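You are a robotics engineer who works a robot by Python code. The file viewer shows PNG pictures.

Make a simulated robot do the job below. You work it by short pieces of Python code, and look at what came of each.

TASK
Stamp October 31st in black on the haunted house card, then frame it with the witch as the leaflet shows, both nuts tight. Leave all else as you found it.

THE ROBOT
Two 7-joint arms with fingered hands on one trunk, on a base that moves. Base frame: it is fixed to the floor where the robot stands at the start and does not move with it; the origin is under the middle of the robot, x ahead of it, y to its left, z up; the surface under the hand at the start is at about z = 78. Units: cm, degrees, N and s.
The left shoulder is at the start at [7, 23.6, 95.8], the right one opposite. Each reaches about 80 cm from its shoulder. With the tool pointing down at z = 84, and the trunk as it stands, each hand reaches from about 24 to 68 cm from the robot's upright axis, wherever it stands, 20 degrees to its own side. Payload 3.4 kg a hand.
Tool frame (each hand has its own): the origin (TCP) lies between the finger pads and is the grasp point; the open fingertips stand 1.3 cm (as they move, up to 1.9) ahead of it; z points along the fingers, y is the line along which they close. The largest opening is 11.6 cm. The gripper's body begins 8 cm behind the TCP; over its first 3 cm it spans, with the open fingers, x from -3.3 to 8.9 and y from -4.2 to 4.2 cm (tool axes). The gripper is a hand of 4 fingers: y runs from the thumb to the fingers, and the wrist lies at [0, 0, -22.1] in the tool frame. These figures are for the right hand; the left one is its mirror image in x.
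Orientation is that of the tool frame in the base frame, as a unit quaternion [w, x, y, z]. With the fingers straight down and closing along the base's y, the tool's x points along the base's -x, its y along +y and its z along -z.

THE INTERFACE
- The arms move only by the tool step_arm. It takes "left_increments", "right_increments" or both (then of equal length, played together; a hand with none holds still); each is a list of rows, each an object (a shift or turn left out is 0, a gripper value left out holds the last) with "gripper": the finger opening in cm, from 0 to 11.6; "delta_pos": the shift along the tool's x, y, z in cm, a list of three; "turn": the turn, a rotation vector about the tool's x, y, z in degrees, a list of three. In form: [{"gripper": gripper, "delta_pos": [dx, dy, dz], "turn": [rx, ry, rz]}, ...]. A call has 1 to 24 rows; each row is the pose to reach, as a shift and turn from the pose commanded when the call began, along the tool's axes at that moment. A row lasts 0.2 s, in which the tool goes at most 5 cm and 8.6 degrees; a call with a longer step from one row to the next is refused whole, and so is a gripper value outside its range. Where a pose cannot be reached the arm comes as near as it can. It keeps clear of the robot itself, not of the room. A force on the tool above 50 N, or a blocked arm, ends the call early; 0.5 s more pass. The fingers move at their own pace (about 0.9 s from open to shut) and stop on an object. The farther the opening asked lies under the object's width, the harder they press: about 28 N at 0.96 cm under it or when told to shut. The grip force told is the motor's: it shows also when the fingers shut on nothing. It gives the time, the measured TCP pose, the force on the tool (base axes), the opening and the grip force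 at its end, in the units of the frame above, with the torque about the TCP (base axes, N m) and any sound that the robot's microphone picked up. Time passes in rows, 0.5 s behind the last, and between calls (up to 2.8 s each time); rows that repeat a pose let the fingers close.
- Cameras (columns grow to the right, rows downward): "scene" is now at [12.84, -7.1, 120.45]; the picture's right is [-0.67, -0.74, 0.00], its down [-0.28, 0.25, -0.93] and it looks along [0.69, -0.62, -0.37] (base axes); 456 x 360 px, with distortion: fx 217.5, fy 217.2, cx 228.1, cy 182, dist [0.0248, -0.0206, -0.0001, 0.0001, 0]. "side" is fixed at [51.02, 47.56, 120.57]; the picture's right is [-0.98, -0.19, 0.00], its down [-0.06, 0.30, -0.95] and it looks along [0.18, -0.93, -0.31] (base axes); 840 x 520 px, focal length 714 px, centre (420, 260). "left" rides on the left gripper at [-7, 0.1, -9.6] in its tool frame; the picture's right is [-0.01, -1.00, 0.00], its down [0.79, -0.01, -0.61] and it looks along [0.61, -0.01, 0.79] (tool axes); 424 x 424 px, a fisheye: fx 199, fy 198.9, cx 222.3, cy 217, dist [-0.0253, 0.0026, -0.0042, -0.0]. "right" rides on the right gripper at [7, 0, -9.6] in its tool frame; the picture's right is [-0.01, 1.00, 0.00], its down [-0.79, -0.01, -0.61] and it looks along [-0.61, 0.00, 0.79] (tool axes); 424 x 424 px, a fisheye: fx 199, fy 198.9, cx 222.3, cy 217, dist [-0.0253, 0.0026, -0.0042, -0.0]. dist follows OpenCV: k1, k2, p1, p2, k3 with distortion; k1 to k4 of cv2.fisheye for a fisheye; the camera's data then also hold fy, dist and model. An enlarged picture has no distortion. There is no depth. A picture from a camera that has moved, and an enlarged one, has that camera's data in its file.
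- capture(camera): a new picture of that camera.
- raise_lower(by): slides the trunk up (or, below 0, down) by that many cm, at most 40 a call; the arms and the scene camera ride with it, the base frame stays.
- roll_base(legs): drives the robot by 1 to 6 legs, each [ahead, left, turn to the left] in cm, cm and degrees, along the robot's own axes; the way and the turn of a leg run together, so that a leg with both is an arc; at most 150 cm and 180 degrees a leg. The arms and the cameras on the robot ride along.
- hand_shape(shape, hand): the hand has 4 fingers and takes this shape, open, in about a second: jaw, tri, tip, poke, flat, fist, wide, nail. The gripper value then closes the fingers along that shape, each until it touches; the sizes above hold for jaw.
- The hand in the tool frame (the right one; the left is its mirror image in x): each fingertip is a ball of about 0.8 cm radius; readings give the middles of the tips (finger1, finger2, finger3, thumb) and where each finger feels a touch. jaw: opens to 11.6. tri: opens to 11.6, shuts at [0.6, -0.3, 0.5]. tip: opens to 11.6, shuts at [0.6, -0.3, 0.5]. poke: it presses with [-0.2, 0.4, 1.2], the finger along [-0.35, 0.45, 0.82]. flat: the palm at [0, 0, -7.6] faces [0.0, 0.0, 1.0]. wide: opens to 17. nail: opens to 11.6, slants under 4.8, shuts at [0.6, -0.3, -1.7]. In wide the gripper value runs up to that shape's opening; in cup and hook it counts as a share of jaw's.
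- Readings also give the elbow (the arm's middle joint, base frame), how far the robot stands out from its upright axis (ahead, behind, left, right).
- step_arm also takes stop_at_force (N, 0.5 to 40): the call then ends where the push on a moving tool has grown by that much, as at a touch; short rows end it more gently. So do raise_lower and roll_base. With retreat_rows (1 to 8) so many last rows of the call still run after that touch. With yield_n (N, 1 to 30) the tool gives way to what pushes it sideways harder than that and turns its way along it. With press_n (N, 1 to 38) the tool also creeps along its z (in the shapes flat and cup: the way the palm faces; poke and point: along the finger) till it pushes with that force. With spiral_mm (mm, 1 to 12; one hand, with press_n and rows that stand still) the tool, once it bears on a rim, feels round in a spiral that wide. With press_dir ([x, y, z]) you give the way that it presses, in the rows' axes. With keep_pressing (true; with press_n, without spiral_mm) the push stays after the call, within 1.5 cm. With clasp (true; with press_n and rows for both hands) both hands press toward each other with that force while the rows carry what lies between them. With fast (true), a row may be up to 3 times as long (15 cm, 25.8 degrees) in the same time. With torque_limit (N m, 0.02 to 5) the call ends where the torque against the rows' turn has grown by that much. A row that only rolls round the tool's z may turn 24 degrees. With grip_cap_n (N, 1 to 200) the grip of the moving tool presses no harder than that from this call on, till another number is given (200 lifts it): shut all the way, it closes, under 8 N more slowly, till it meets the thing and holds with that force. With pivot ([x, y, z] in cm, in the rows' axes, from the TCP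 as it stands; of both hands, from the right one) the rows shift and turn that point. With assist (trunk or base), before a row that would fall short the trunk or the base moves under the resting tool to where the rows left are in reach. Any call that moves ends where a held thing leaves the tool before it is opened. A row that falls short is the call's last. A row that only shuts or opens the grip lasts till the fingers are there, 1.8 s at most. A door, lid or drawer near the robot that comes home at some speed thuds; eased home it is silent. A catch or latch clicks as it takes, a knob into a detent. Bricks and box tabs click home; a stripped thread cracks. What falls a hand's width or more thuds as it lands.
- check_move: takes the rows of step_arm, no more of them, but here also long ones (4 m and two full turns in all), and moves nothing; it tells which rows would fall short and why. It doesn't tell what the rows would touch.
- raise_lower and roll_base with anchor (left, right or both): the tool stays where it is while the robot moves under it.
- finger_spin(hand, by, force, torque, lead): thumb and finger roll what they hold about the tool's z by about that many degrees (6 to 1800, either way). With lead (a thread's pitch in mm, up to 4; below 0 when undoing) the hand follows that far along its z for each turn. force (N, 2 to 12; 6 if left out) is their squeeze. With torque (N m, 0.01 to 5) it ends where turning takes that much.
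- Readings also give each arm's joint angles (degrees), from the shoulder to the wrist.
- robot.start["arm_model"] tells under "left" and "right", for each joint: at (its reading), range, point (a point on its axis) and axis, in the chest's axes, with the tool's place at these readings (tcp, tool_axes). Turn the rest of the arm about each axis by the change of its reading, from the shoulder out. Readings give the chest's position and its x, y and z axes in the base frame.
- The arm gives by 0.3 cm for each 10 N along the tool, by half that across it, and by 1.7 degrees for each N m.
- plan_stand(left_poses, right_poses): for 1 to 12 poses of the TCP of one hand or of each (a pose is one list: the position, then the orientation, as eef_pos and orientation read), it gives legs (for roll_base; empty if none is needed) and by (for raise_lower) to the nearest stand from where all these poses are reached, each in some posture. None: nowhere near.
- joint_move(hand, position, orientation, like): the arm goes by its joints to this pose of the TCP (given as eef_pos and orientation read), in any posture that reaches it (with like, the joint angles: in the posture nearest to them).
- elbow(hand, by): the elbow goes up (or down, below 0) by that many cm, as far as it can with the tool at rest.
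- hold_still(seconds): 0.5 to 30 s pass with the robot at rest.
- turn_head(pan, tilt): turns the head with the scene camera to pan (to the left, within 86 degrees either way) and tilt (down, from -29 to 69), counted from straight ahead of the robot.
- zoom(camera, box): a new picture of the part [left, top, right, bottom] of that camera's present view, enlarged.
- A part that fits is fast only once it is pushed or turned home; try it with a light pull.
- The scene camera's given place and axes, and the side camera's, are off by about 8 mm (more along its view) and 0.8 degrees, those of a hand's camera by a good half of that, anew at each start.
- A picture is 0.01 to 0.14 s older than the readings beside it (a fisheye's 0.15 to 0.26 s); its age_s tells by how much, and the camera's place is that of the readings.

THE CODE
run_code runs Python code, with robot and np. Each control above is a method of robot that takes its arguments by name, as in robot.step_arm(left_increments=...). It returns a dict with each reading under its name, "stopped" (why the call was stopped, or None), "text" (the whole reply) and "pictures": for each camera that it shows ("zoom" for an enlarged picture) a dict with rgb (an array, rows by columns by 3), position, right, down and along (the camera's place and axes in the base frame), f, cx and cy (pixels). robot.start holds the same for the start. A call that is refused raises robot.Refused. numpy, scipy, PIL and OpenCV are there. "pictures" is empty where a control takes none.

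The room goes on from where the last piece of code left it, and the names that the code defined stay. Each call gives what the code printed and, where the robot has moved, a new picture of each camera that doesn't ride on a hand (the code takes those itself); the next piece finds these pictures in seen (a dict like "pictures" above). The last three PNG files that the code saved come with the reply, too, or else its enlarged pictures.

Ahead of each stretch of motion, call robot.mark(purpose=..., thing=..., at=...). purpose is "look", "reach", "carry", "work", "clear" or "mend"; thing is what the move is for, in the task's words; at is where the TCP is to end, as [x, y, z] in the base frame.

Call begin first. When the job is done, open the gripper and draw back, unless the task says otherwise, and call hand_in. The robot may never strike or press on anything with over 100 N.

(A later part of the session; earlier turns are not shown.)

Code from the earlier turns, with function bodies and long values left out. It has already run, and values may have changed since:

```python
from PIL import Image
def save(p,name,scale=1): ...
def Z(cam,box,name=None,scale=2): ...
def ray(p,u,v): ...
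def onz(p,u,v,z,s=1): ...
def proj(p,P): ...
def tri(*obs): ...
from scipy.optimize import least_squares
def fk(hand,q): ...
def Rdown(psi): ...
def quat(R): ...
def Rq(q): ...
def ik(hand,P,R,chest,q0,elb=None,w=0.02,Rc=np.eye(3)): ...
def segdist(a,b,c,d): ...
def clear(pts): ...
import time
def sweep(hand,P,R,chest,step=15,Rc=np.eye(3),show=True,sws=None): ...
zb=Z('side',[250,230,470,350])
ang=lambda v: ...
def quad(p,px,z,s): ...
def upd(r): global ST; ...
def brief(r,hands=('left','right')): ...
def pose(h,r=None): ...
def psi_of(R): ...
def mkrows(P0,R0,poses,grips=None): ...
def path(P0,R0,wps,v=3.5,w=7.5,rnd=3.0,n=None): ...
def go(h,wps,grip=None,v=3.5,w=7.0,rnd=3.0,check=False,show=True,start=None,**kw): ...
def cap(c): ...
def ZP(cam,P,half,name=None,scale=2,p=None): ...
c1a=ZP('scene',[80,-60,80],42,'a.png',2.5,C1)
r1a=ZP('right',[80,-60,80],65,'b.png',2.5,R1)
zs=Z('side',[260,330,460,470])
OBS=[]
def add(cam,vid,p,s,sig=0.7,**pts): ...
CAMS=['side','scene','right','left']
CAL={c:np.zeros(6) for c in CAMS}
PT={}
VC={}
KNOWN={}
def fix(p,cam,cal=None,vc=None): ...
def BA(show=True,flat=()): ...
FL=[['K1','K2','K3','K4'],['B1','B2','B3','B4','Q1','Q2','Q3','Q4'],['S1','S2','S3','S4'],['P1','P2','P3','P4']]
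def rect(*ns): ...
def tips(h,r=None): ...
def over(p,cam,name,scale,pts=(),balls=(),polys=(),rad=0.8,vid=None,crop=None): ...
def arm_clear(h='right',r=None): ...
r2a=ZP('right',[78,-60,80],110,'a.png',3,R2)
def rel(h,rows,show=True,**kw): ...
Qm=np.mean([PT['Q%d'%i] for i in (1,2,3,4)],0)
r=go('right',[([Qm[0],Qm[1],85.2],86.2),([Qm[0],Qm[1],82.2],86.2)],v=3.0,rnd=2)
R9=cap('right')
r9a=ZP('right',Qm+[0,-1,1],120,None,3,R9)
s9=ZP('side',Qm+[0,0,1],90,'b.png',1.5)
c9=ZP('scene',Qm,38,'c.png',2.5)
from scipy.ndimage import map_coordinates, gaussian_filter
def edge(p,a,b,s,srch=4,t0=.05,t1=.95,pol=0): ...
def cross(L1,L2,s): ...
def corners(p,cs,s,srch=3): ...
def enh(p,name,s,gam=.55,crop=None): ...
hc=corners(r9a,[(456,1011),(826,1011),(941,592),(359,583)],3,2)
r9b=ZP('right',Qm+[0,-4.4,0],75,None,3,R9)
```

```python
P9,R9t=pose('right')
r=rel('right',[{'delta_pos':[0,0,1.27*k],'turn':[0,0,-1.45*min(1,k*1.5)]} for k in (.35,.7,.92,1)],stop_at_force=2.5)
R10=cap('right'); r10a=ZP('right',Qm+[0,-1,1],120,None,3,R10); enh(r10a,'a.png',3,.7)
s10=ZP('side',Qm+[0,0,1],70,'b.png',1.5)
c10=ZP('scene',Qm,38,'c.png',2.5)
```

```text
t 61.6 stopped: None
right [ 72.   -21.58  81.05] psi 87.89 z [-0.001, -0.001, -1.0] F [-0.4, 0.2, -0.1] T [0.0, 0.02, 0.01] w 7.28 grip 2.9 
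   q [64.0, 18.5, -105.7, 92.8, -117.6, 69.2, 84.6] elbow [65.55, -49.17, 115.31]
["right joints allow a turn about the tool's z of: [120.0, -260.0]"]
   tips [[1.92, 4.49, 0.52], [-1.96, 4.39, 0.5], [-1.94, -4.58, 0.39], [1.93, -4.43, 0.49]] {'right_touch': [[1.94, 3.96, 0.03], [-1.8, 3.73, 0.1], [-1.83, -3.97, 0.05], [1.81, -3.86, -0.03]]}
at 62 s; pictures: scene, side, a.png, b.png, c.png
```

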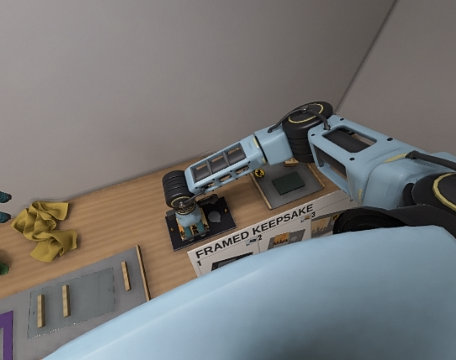

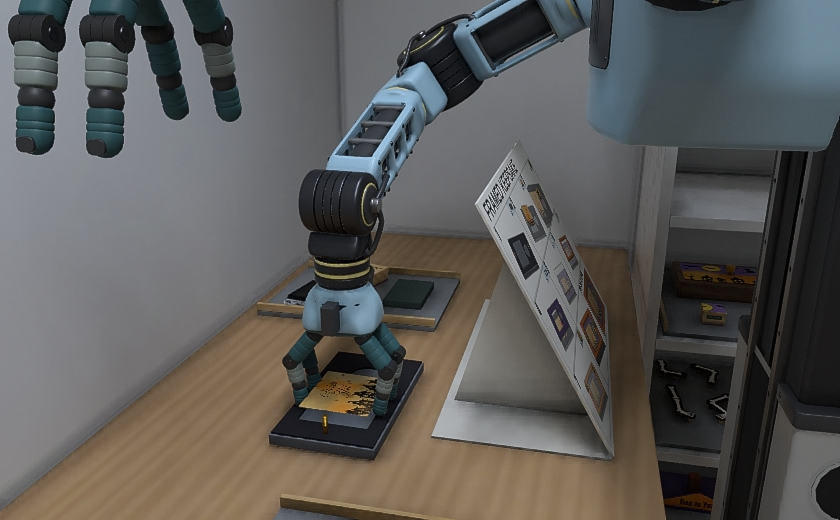

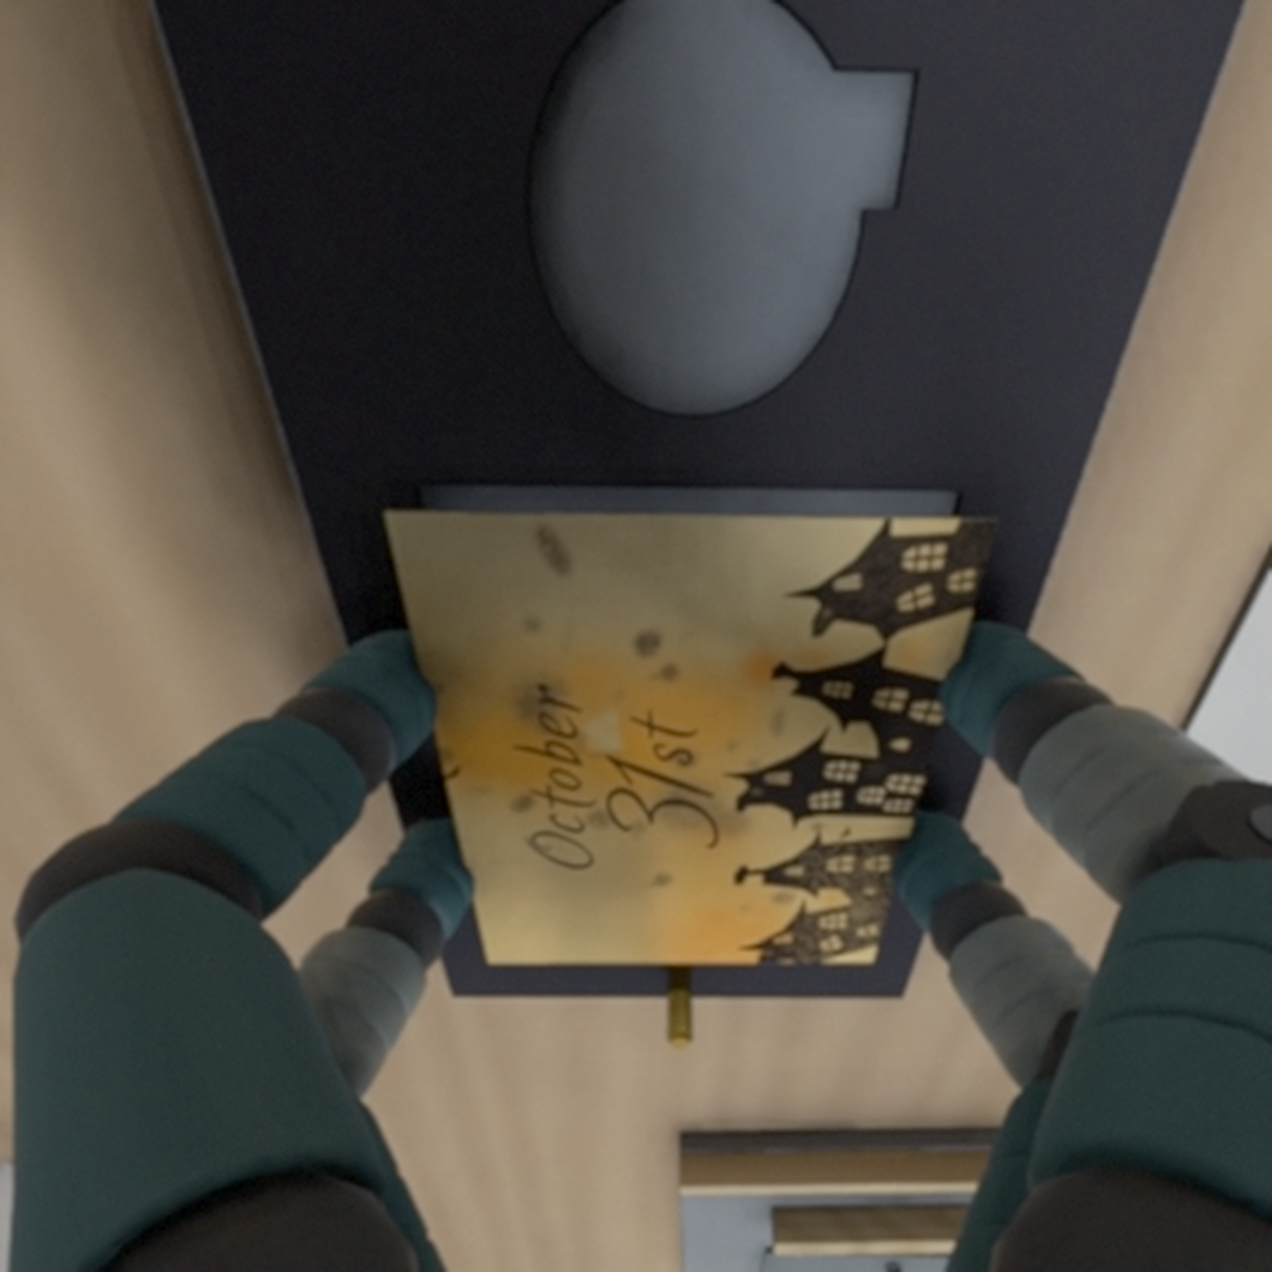

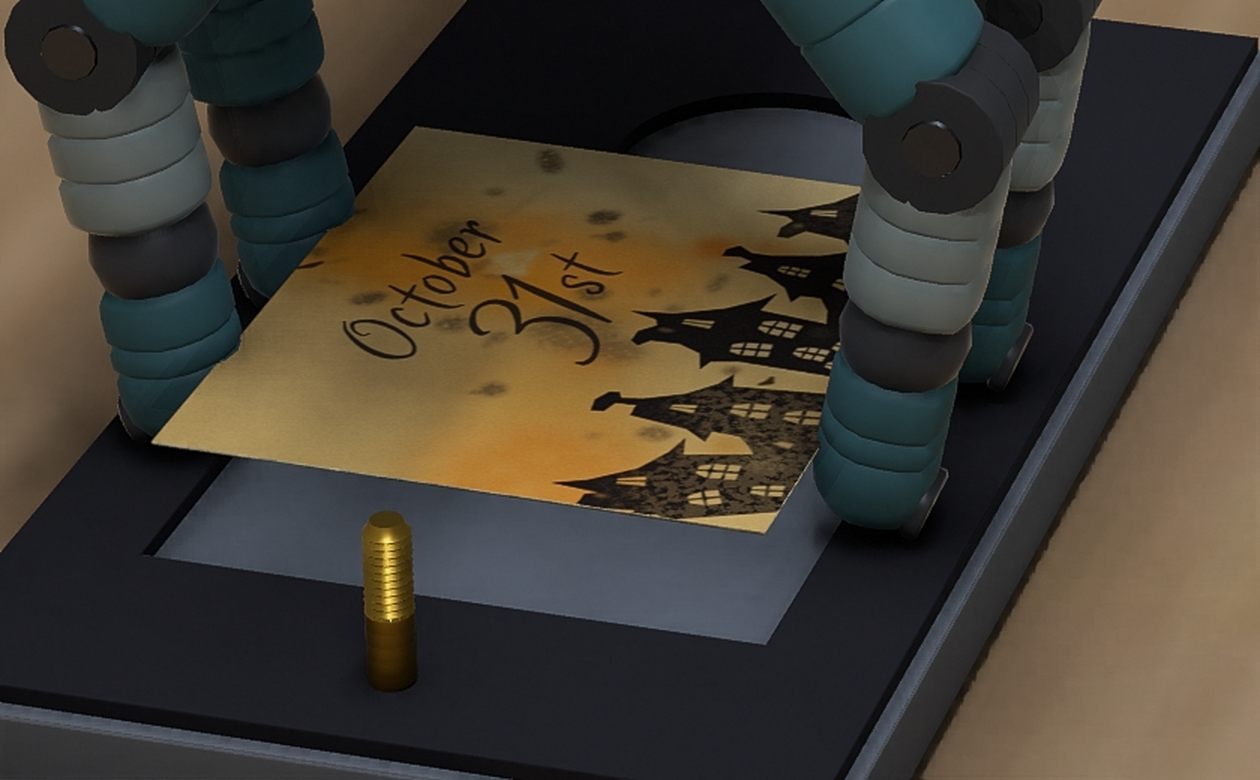

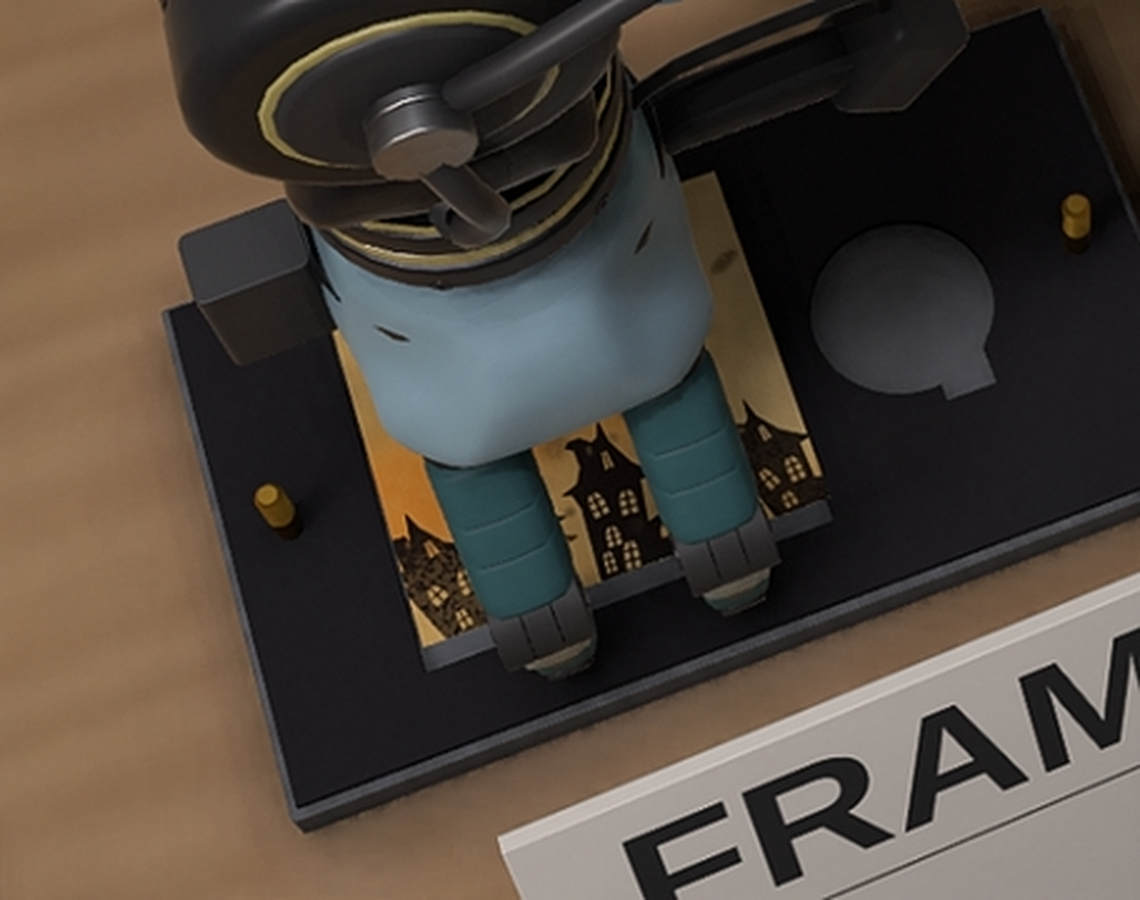

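```python
import inspect
def BA(show=True,flat=None,extra=None):
    flat=FL if flat is None else flat
    cnt={}
    for o in OBS: cnt.setdefault(o[3],set()).add(o[1])
    names=sorted(n for n in cnt if n in KNOWN or len(cnt[n])>1)
    free=[n for n in names if n not in KNOWN]
    obs=[o for o in OBS if o[3] in names]; views=sorted({o[1] for o in obs if o[0]!='side'}); vcam={o[1]:o[0] for o in obs}
    X0=[PT[n] if n in PT else tri(*[(fix(o[2],o[0]),o[4],o[5]) for o in obs if o[3]==n])[0] for n in free]
    groups={}
    for o in obs: groups.setdefault(id(o[2]),[]).append(o)
    G=[(g[0][0],g[0][1],g[0][2],[o[3] for o in g],np.array([[o[4],o[5]] for o in g]),np.array([o[6] for o in g])) for g in groups.values()]
    nv=len(views); pidx={n:24+6*nv+3*i for i,n in enumerate(free)}
    def un(x): return {c:x[6*i:6*i+6] for i,c in enumerate(CAMS)},{v:x[24+6*i:30+6*i] for i,v in enumerate(views)},{**KNOWN,**dict(zip(free,x[24+6*nv:].reshape(-1,3)))}
    flat=[[n for n in fl if n in names] for fl in flat]
    def f(x):
        cal,vc,P=un(x); e=[]
        for cam,vid,p,ns,uv,sg in G:
            e.append(((proj(fix(p,cam,cal[cam],vc.get(vid)),[P[n] for n in ns])-uv)/sg[:,None]).ravel())
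        for c in CAMS: e.append(cal[c]/((1 if c in('side','scene') else .55)*np.array([.5,.5,.8,.5,.5,.5])))
        for v in views: e.append(vc[v]/(np.array([.05,.05,.05,.1,.1,.1]) if vcam[v]=='scene' else np.array([.06,.06,.06,.17,.17,.17])))
        for fl in flat:
            z=np.array([P[n][2] for n in fl]); e.append((z-z.mean())/.015)
        return np.concatenate(e)
    x0=np.concatenate([CAL[c] for c in CAMS]+[VC.get(v,np.zeros(6)) for v in views]+X0)
    rows=[]
    for cam,vid,p,ns,uv,sg in G:
        for n in ns:
            c=list(range(6*CAMS.index(cam),6*CAMS.index(cam)+6))
            if vid in views: c+=list(range(24+6*views.index(vid),30+6*views.index(vid)))
            if n in pidx: c+=list(range(pidx[n],pidx[n]+3))
            rows+=[c,c]
    rows+=[[i] for i in range(24+6*nv)]
    for fl in flat: rows+=[[pidx[n]+2 for n in fl]]*len(fl)
    Sp=np.zeros((len(rows),len(x0)),bool)
    for i,c in enumerate(rows): Sp[i,c]=True
    from scipy.optimize._numdiff import approx_derivative, group_columns
    from scipy.sparse import csr_matrix
    Sp=csr_matrix(Sp); gr=group_columns(Sp)
    jac=lambda x: approx_derivative(f,x,method='2-point',abs_step=1e-5,sparsity=(Sp,gr)).toarray()
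    s=least_squares(f,x0,jac,loss='soft_l1',f_scale=2.5,max_nfev=25,xtol=1e-6,ftol=1e-6); cal,vc,P=un(s.x)
    CAL.update(cal); VC.update(vc); PT.update(P)
    sd=np.sqrt(np.diag(np.linalg.inv(s.jac.T@s.jac))); sc,_,sp=un(sd)
    print('rms',np.sqrt(np.mean(s.fun**2)).round(2),' '.join('%s %s'%(c,CAL[c]) for c in CAMS))
    for cam,vid,p,ns,uv,sg in G:
        e=proj(fix(p,cam,cal[cam],vc.get(vid)),[P[n] for n in ns])-uv
        for n,ee,g in zip(ns,e,sg):
            if np.linalg.norm(ee)>3*g: print('  off',vid,n,ee)
    if show:
        for n in free:
            if show is True or any(n.startswith(k) for k in show): print(n,P[n],'+-',sp[n])
add('right','R10',r10a,3,.7,I4=(384,510),I3=(997,519),I2=(875,963),I1=(488,964),Q4=(417,485),Q3=(961,491),O1=(833,69),O2=(919,69),O3=(899,208),O4=(863,210),B1=(453,995),B2=(902,996),T1=(679,1040))
add('side','S',s10,1.5,1.2,I1=(152,443),I2=(766,532),I4=(415,126),Q1=(141,554),Q2=(766,645))
add('scene','C10',c10,2.5,I2=(423,649),I3=(829,497),I4=(715,173),Q2=(427,672),Q3=(831,520),B2=(299,808),B1=(169,310),B4=(1042,8),T1=(267,494),T2=(1076,203))
t=time.time(); BA(show='IQ'); print(time.time()-t)
for k in 'HIQB': rect(*[k+str(i) for i in (1,2,3,4)])
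print(VC['R9'],VC['R10'])
```

```text
rms 0.56 side [ 0.24 -0.09 -0.56 -0.32  0.3  -0.11] scene [ 0.23  0.54 -1.1   0.23 -0.15 -0.31] right [-0.19 -0.15  0.3  -0.31 -0.1   0.2 ] left [ 0.22  0.16 -0.31  0.3  -0.22 -0.01]
  off S H4 [-3.43 -1.36]
I1 [ 76.25 -17.6   81.17] +- [0.07 0.08 0.08]
I2 [ 68.39 -17.14  81.09] +- [0.07 0.08 0.08]
I3 [ 67.82 -25.87  81.08] +- [0.06 0.06 0.1 ]
I4 [ 75.68 -26.43  81.07] +- [0.06 0.06 0.08]
Q1 [ 76.42 -17.54  79.63] +- [0.07 0.07 0.08]
Q2 [ 68.39 -17.    79.63] +- [0.07 0.07 0.08]
Q3 [ 67.8  -25.84  79.63] +- [0.06 0.06 0.08]
Q4 [ 75.77 -26.39  79.62] +- [0.06 0.06 0.08]
0.6398599147796631
H1 mid [ 72.08 -21.71  82.32] [(7.91, 174.8), (8.7, -95.2), (7.76, -5.7), (8.76, 83.8)]
I1 mid [ 72.03 -21.76  81.1 ] [(7.87, 176.6), (8.75, -93.7), (7.88, -4.0), (8.85, 86.3)]
Q1 mid [ 72.1  -21.69  79.62] [(8.05, 176.2), (8.86, -93.8), (7.99, -3.9), (8.88, 85.8)]
B1 mid [ 71.91 -24.29  79.62] [(11.44, 176.2), (20.37, -93.9), (11.41, -4.0), (20.4, 86.1)]
[ 0.1  -0.01  0.08 -0.18  0.03  0.16] [-0.11 -0.01 -0.1  -0.09 -0.17 -0.05]
at 62 s; pictures: none, as the robot has not moved
```

```python
d=[-.055,-.05,.13]
r=rel('right',[{'delta_pos':d},{'delta_pos':d},{'delta_pos':d},{'delta_pos':d,'gripper':8.5},{'delta_pos':d,'gripper':8.5}])
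R11=cap('right'); r11a=ZP('right',Qm+[0,-1,0],110,None,3,R11); enh(r11a,'a.png',3,.7)
s11=ZP('side',Qm+[0,0,.5],70,'b.png',1.5)
```

```text
t 63.4 stopped: None
right [ 72.06 -21.75  80.88] psi 87.89 z [-0.001, -0.001, -1.0] F [0.0, 0.3, 0.6] T [0.04, 0.02, 0.02] w 8.48 grip 0.2 
   q [63.8, 18.2, -105.7, 92.3, -117.7, 69.0, 84.4] elbow [65.82, -49.03, 115.49]
["right joints allow a turn about the tool's z of: [120.0, -260.0]"]
   tips [[1.87, 5.08, 0.6], [-1.89, 5.13, 0.53], [-1.86, -5.08, 0.4], [2.0, -5.04, 0.45]] {}
at 63 s; pictures: scene, side, a.png, b.png
```

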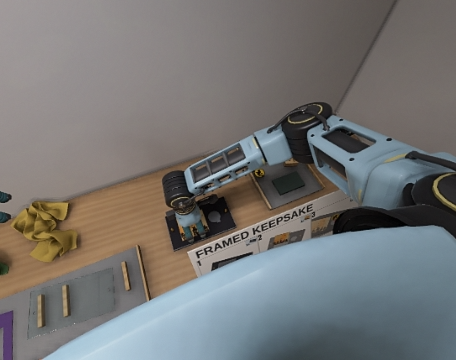

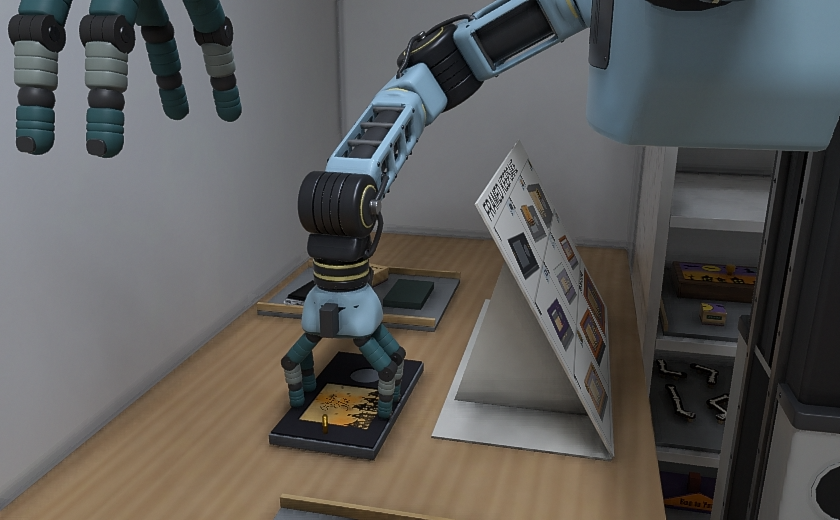

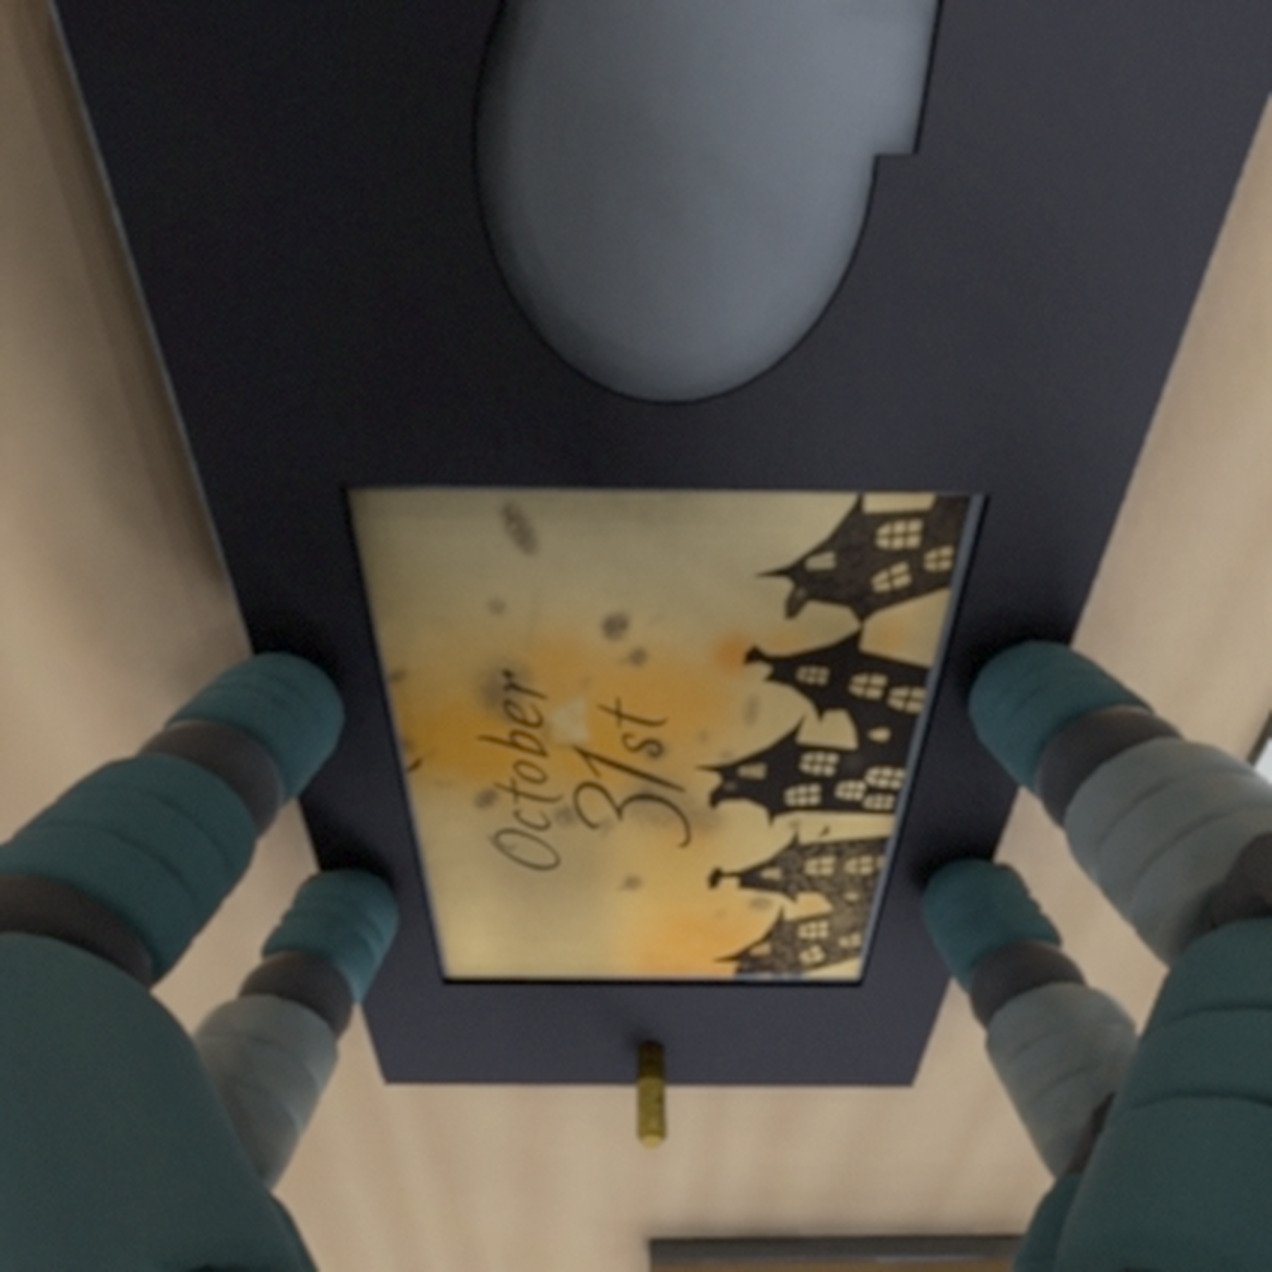

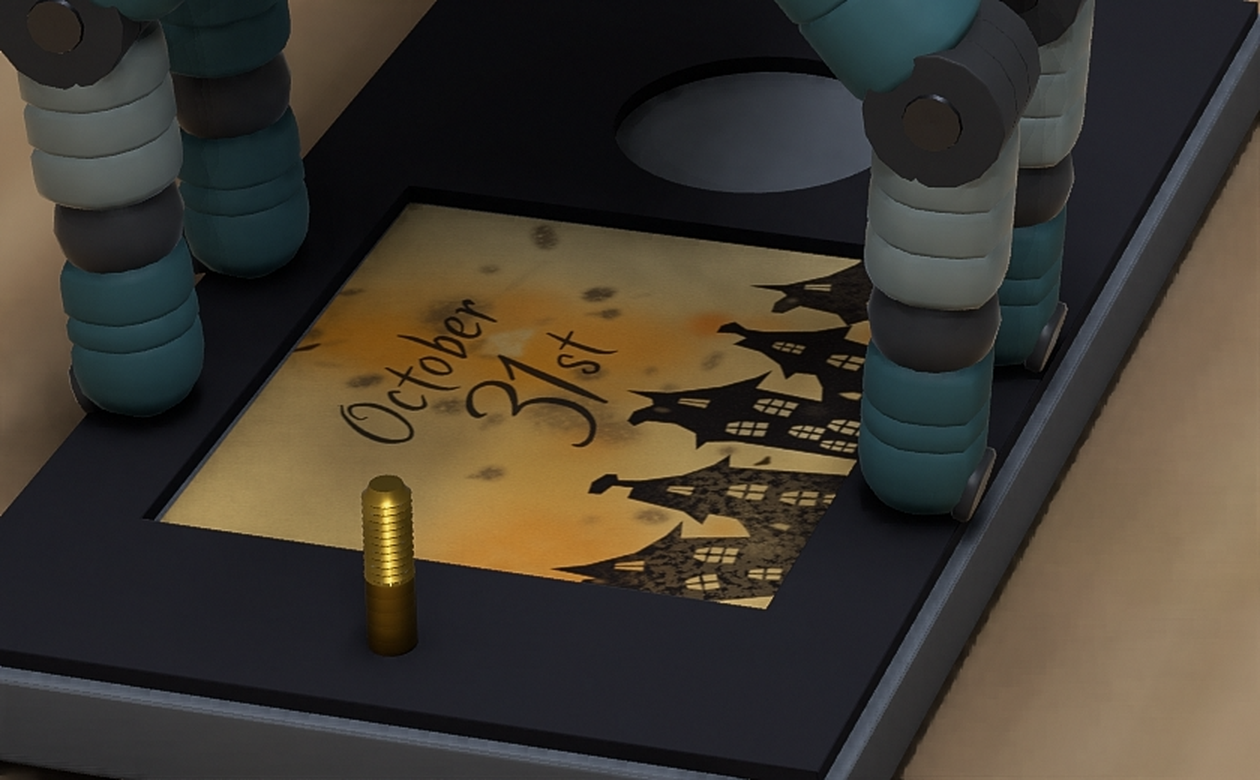

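```python
cw=ZP('scene',[80.3,-51.8,80],38,None); save(cw,'a.png',2.5)
sw_=ZP('side',[80.3,-51.8,80],70,None); 
def circ(p,cam,vid,c0,r0,z,srch=.18,angs=None,pol=0):
    """fit a level circle's edge; gives centre, radius"""
    q=fix(p,cam,vc=VC.get(vid)); im=gaussian_filter(np.array(p['rgb'],float),(.6,.6,0)); P=[]
    for a in (angs if angs is not None else np.arange(0,360,5)):
        rs=np.linspace(r0-srch,r0+srch,61); X=np.c_[c0[0]+rs*np.cos(np.radians(a)),c0[1]+rs*np.sin(np.radians(a)),np.full(61,z)]
        uv=proj(q,X); V=np.stack([map_coordinates(im[...,c],[uv[:,1],uv[:,0]],order=3,mode='nearest') for c in range(3)],-1)
        G=np.gradient(V,axis=0); g=np.linalg.norm(G,axis=1) if pol==0 else pol*G.sum(1); k=np.argmax(g)
        if 0<k<60: P.append(X[k,:2])
    P=np.array(P); s=least_squares(lambda x:np.linalg.norm(P-x[:2],axis=1)-x[2],[c0[0],c0[1],r0],loss='cauchy',f_scale=.02)
    return s.x,round(float(np.median(np.abs(s.fun))),3)
print(tri((fix(c1a,'scene',vc=VC['C1']),275,572,2.5),(fix(r1a,'right',vc=VC['R1']),860,535,2.5),(fix(zb,'side'),569,463,1.5),(fix(r2a,'right',vc=VC['R2']),714,669,3)))
print('tab',tri((fix(c1a,'scene',vc=VC['C1']),333,624,2.5),(fix(r1a,'right',vc=VC['R1']),823,477,2.5),(fix(zb,'side'),649,462,1.5),(fix(r2a,'right',vc=VC['R2']),694,611,3)))
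print('recess',circ(r9b,'right','R9',[71.55,-28.95],1.95,79.62,.3,pol=-1),circ(c10,'scene','C10',[71.55,-28.95],1.95,79.62,.3,angs=np.arange(100,280,5),pol=-1))
print([PT['O%d'%i] for i in (1,2,3,4)])
save(sw_,'b.png',1.5)
ld=None
```

```text
(array([ 79.86, -50.62,  80.19]), [0.03, 0.02, 0.06, 0.1])
tab (array([ 77.89, -51.25,  80.11]), [0.06, 0.07, 0.02, 0.03])
recess (array([ 71.58, -29.04,   1.97]), 0.003) (array([ 71.6 , -29.06,   2.  ]), 0.004)
[array([ 70.02, -30.29,  79.62]), array([ 69.1 , -30.22,  79.63]), array([ 69.17, -29.09,  79.63]), array([ 69.58, -29.1 ,  79.62])]
at 63 s; pictures: a.png, b.png
```

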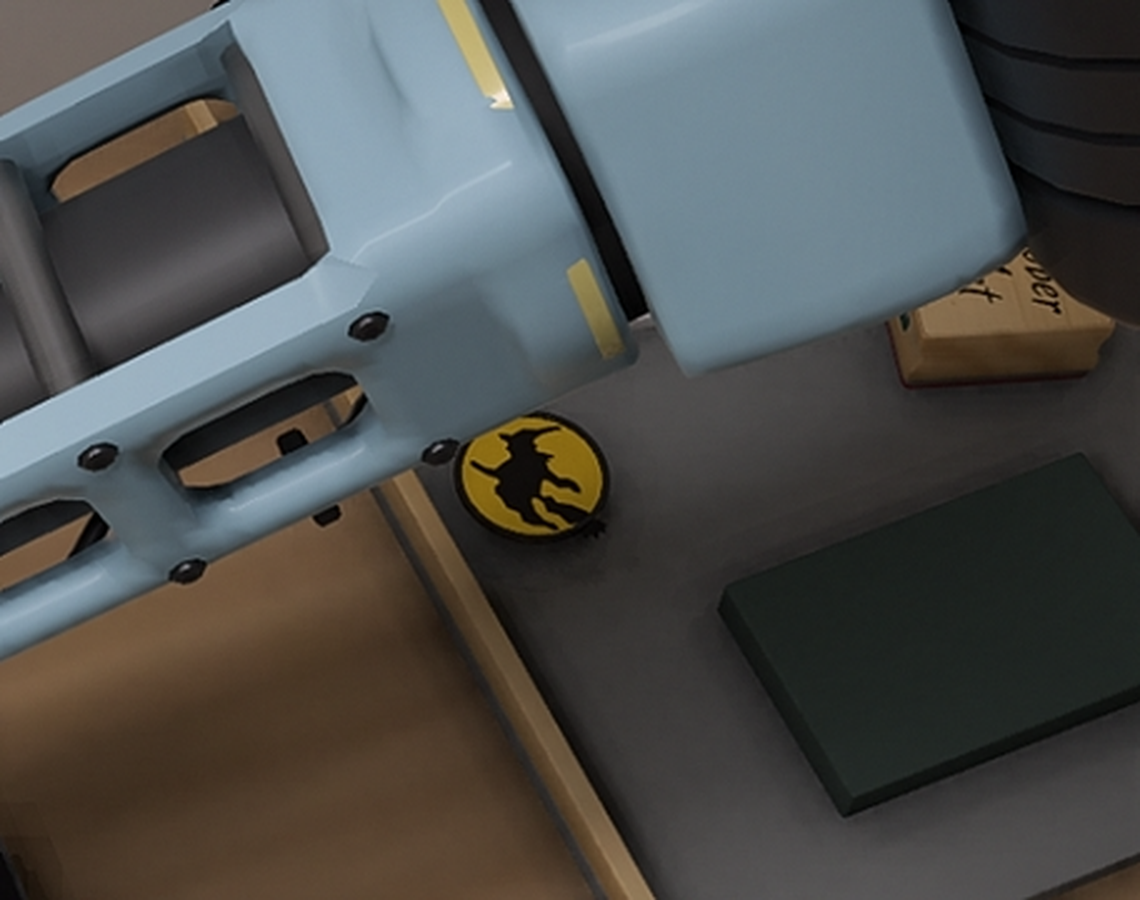

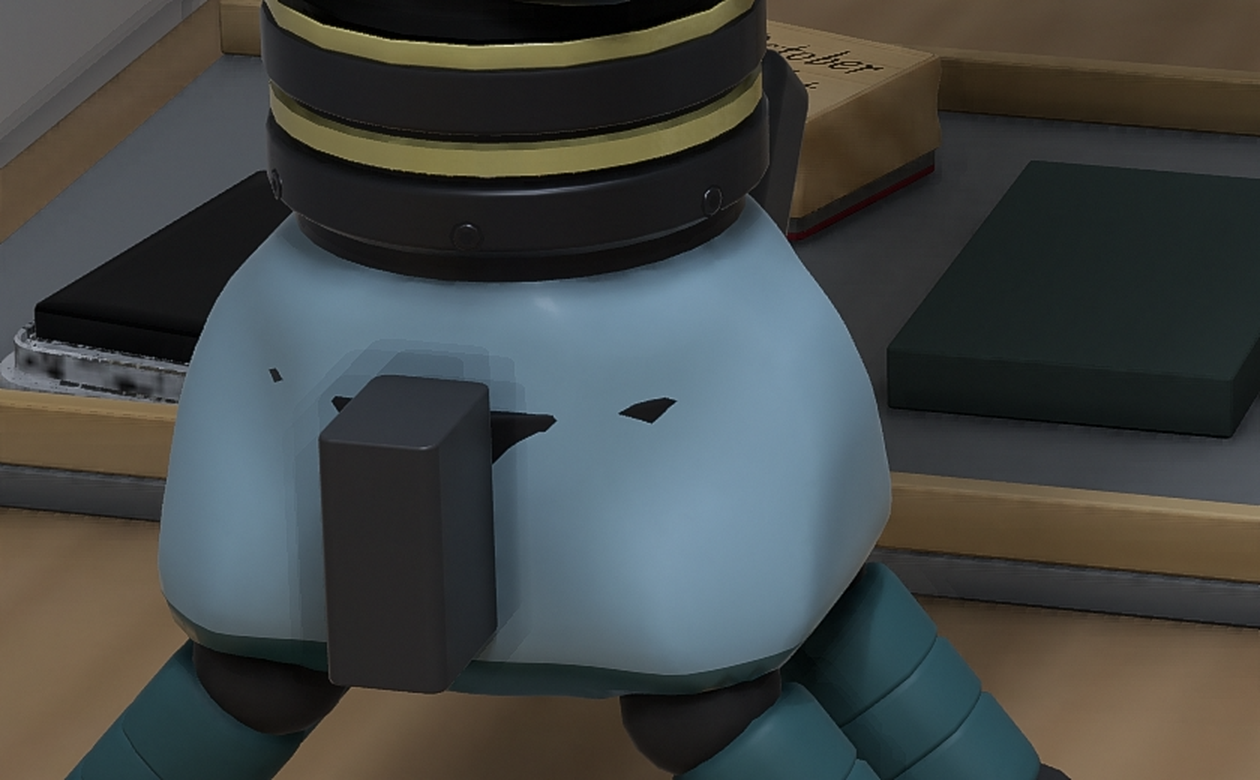

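```python
robot.mark(purpose='reach',thing='witch disc',at=[79.9,-50.6,80])
P0,R0=pose('right')
r=go('right',[([P0[0],P0[1],85.5],88),([79.6,-50.0,86.5],76)],v=3.6,rnd=2)
r=upd(robot.hand_shape(shape='nail',hand='right')); print(r['right_fingertips'],r['right_width'])
r=go('right',[([79.7,-50.0,83.5],76)],grip=4.8,v=1.0); print(r['right_fingertips'])
s12=ZP('side',[80,-50.6,83],80,None); over(s12,'side','a.png',1.5,balls=tips('right'))
R12=cap('right'); r12a=ZP('right',[79.86,-50.62,81.5],90,None,3,R12); over(r12a,'right','b.png',3,balls=tips('right'))
```

```text
t 67.1 stopped: None
right [ 79.59 -50.    86.44] psi 75.78 z [0.0, 0.003, -1.0] F [-0.6, -0.4, 0.5] T [-0.03, 0.03, 0.01] w 8.41 grip 0.0 
   q [73.1, 60.4, -102.7, 97.2, -102.6, 64.0, 54.2] elbow [56.41, -65.36, 122.72]
["right joints allow a turn about the tool's z of: [120.0, -220.0]"]
[[1.98, 6.55, 0.52], [-1.96, 6.52, 0.52], [-1.88, -6.59, 0.48], [1.92, -6.57, 0.52]] 11.48
t 69.6 stopped: None
right [ 79.49 -49.93  83.49] psi 75.87 z [0.0, 0.003, -1.0] F [-0.2, 0.9, 0.3] T [-0.01, -0.03, -0.02] w 4.93 grip 0.0 
   q [69.8, 57.6, -103.3, 92.7, -103.6, 60.5, 53.6] elbow [57.34, -64.58, 121.0]
["right joints allow a turn about the tool's z of: [120.0, -220.0]"]
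[[1.91, 2.98, -1.23], [-1.91, 2.85, -1.28], [-1.89, -2.99, -1.17], [1.9, -2.87, -1.25]]
at 70 s; pictures: scene, side, a.png, b.png
```

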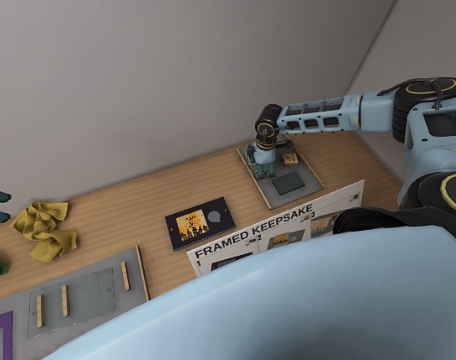

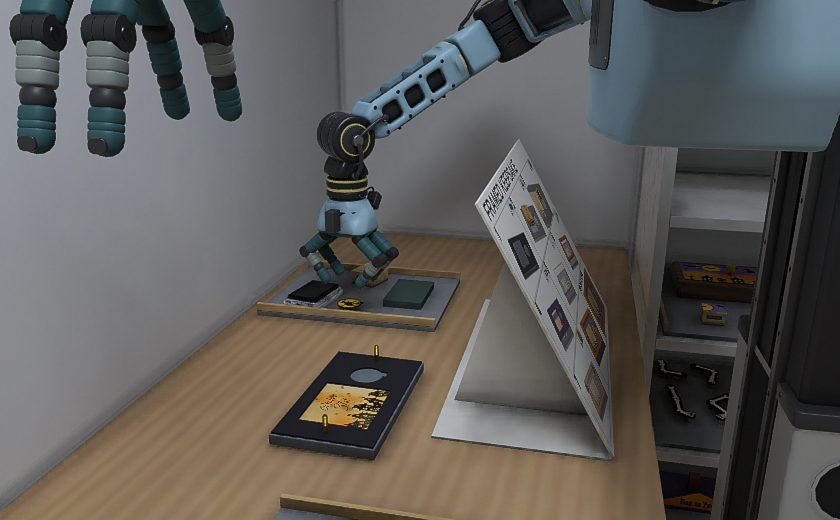

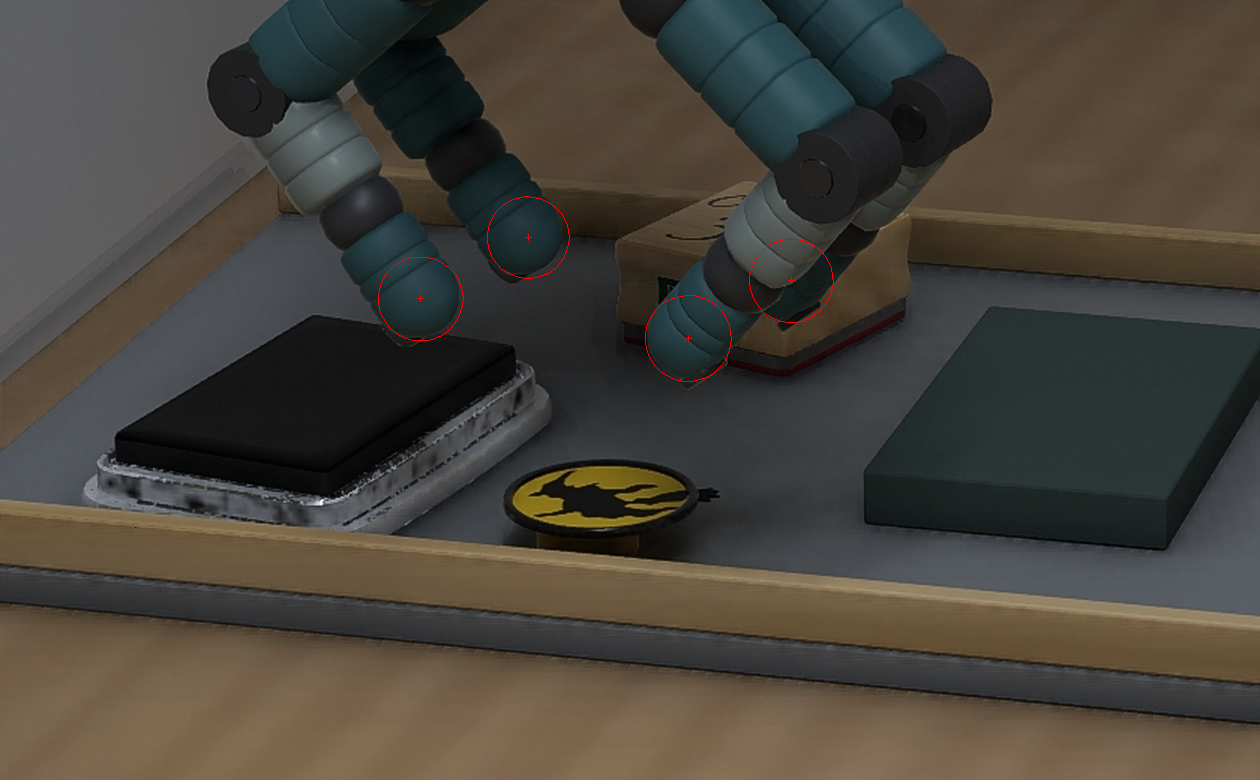

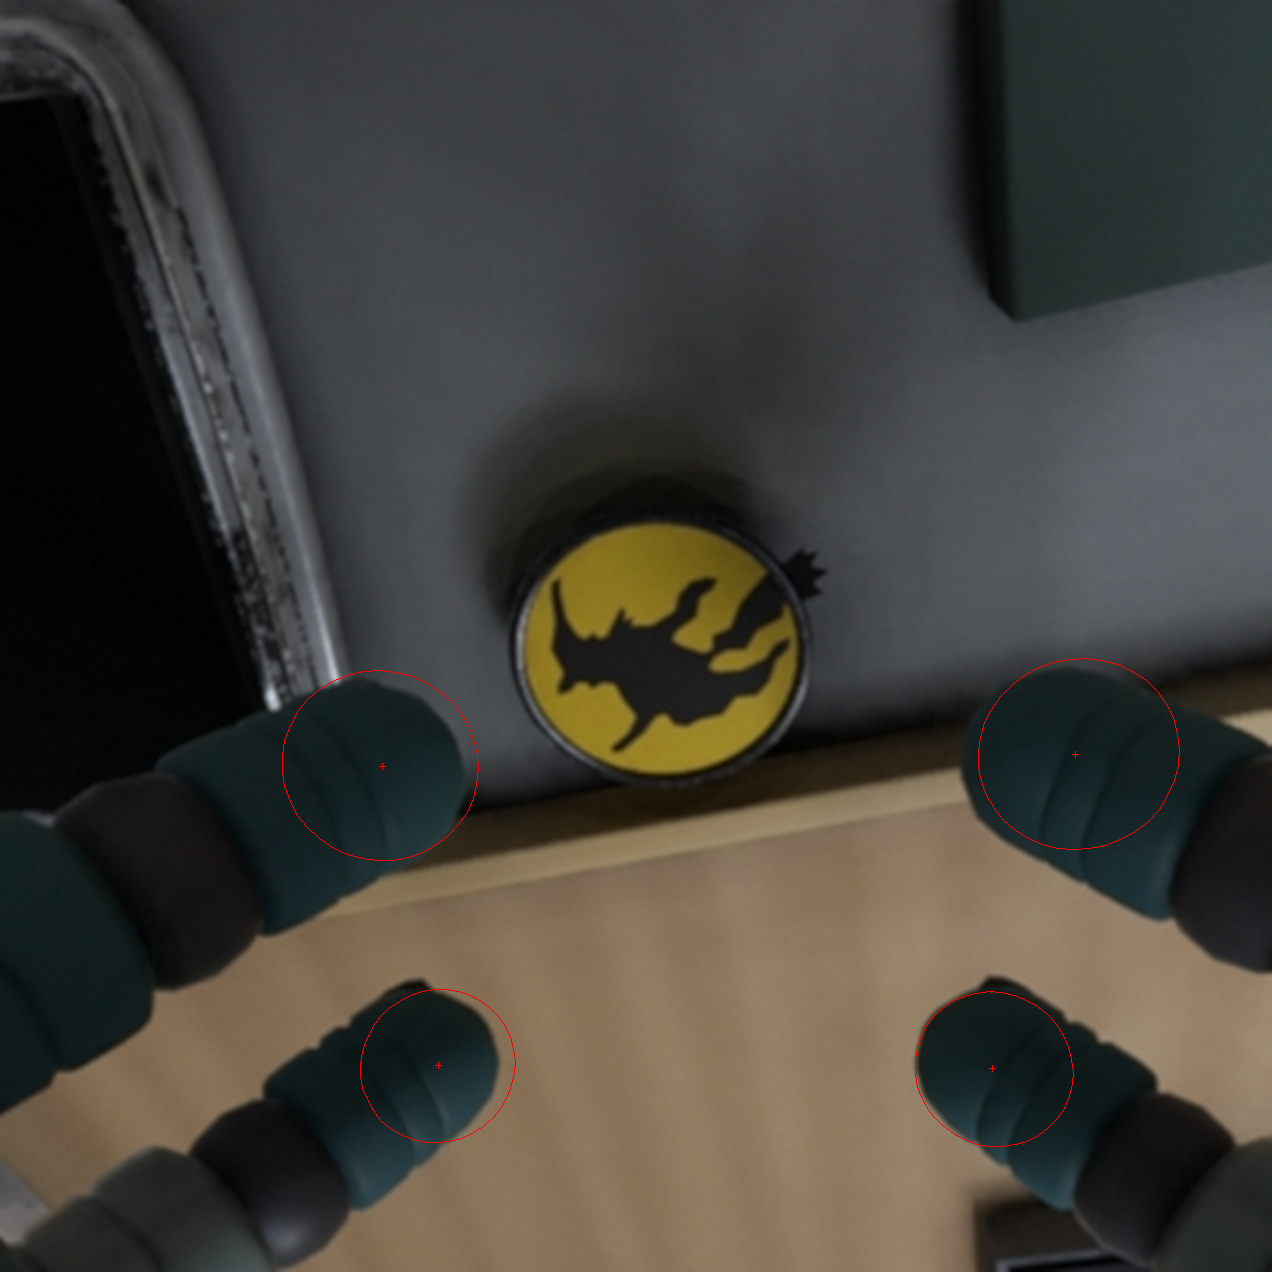

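```python
add('right','R12',r12a,3,1,W=(660,649),WT=(810,575))
add('side','S',s12,1.5,1.5,W=(601,495),WT=(707,495))
add('scene','C1',c1a,2.5,1,W=(275,572),WT=(333,623))
add('right','R1',r1a,2.5,1,W=(860,535),WT=(823,478))
BA(show='W')
W=PT['W']; q=fix(r12a,'right',vc=VC['R12'])
print('yellow',circ(r12a,'right','R12',W,1.62,W[2],.15,pol=-1), circ(s12,'side','S',W,1.62,W[2],.15,pol=-1),circ(cw,'scene',None,W,1.62,W[2],.15,pol=-1))
print('outer',[onz(q,u,v,W[2]-.08,3)-W for u,v in [(507,655),(813,650),(668,789)]])
print('rim foot',[onz(q,u,v,79.0,3) for u,v in [(480,810),(900,735)]],'rim top',[onz(q,u,v,80.2,3) for u,v in [(400,874),(950,773)]])
print('tab',ang(PT['WT']-W), tips('right'))
r12b=ZP('right',W,36,None,3,R12); enh(r12b,'a.png',2.5,.6)
```

```text
rms 0.56 side [ 0.24 -0.1  -0.56 -0.32  0.29 -0.11] scene [ 0.23  0.56 -1.1   0.25 -0.15 -0.31] right [-0.18 -0.15  0.3  -0.32 -0.1   0.19] left [ 0.22  0.16 -0.31  0.3  -0.22 -0.02]
  off S H4 [-3.42 -1.36]
W [ 79.94 -50.7   80.12] +- [0.05 0.06 0.08]
WT [ 77.94 -51.2   80.11] +- [0.05 0.06 0.08]
yellow (array([ 79.96, -50.62,   1.7 ]), 0.003) (array([ 79.98, -50.69,   1.66]), 0.021) (array([ 79.94, -50.64,   1.69]), 0.008)
outer [array([ 1.89, -0.4 , -0.08]), array([-1.83,  0.52, -0.08]), array([ 0.48,  2.06, -0.08])]
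rim foot [array([ 83.45, -48.33,  79.  ]), array([ 77.17, -48.  ,  79.  ])] rim top [array([ 84.48, -48.32,  80.2 ]), array([ 76.68, -48.  ,  80.2 ])]
tab -165.74447220486587 [[ 76.13 -51.06  84.72]
 [ 77.19 -47.39  84.78]
 [ 82.85 -48.83  84.66]
 [ 81.81 -52.48  84.73]]
at 70 s; pictures: a.png
```

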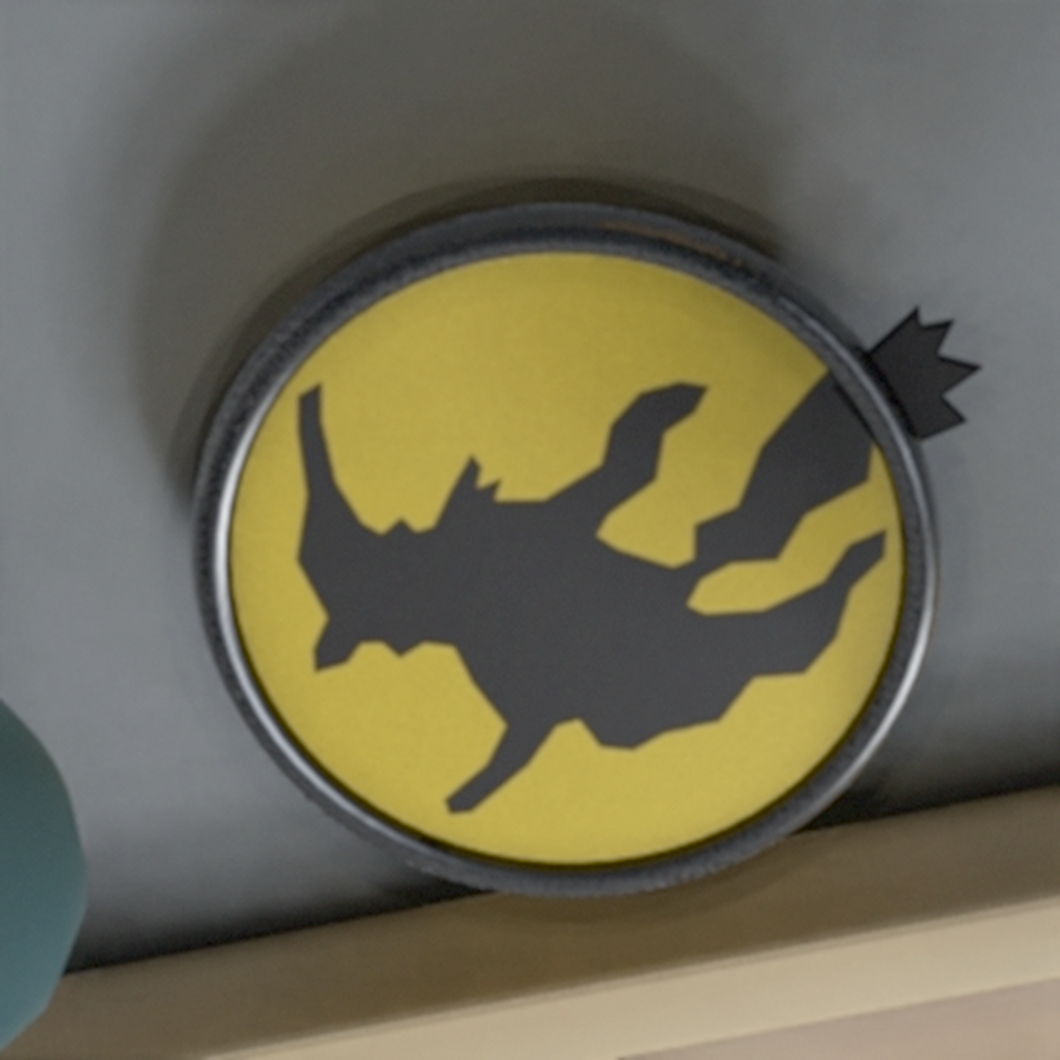

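```python
Wc=np.array([79.96,-50.64,80.1]); Wg=np.array([79.93,-51.1,78.5])
r=go('right',[([Wg[0],Wg[1],81.0],87.5),([Wg[0],Wg[1],79.6],87.5)],grip=4.5,v=1.2,w=5,rnd=.8); print(r['right_fingertips'])
s13=ZP('side',[80,-50.6,80.5],70,None); over(s13,'side','a.png',1.5,balls=tips('right'))
R13=cap('right'); r13a=ZP('right',[79.96,-50.8,80],80,None,3,R13); over(r13a,'right','b.png',2.5,balls=tips('right')-[0,0,1])
```

```text
t 71.3 stopped: None
right [ 80.09 -51.18  79.61] psi 87.41 z [-0.001, 0.001, -1.0] F [-0.5, 0.2, 0.7] T [-0.01, 0.0, 0.01] w 4.45 grip 0.0 
   q [65.9, 53.7, -104.2, 84.3, -103.0, 55.5, 38.5] elbow [58.1, -63.4, 119.75]
["right joints allow a turn about the tool's z of: [130.0, -210.0]"]
[[1.9, 2.76, -1.56], [-1.91, 2.68, -1.39], [-1.87, -2.84, -1.47], [1.91, -2.88, -1.49]]
at 71 s; pictures: scene, side, a.png, b.png
```

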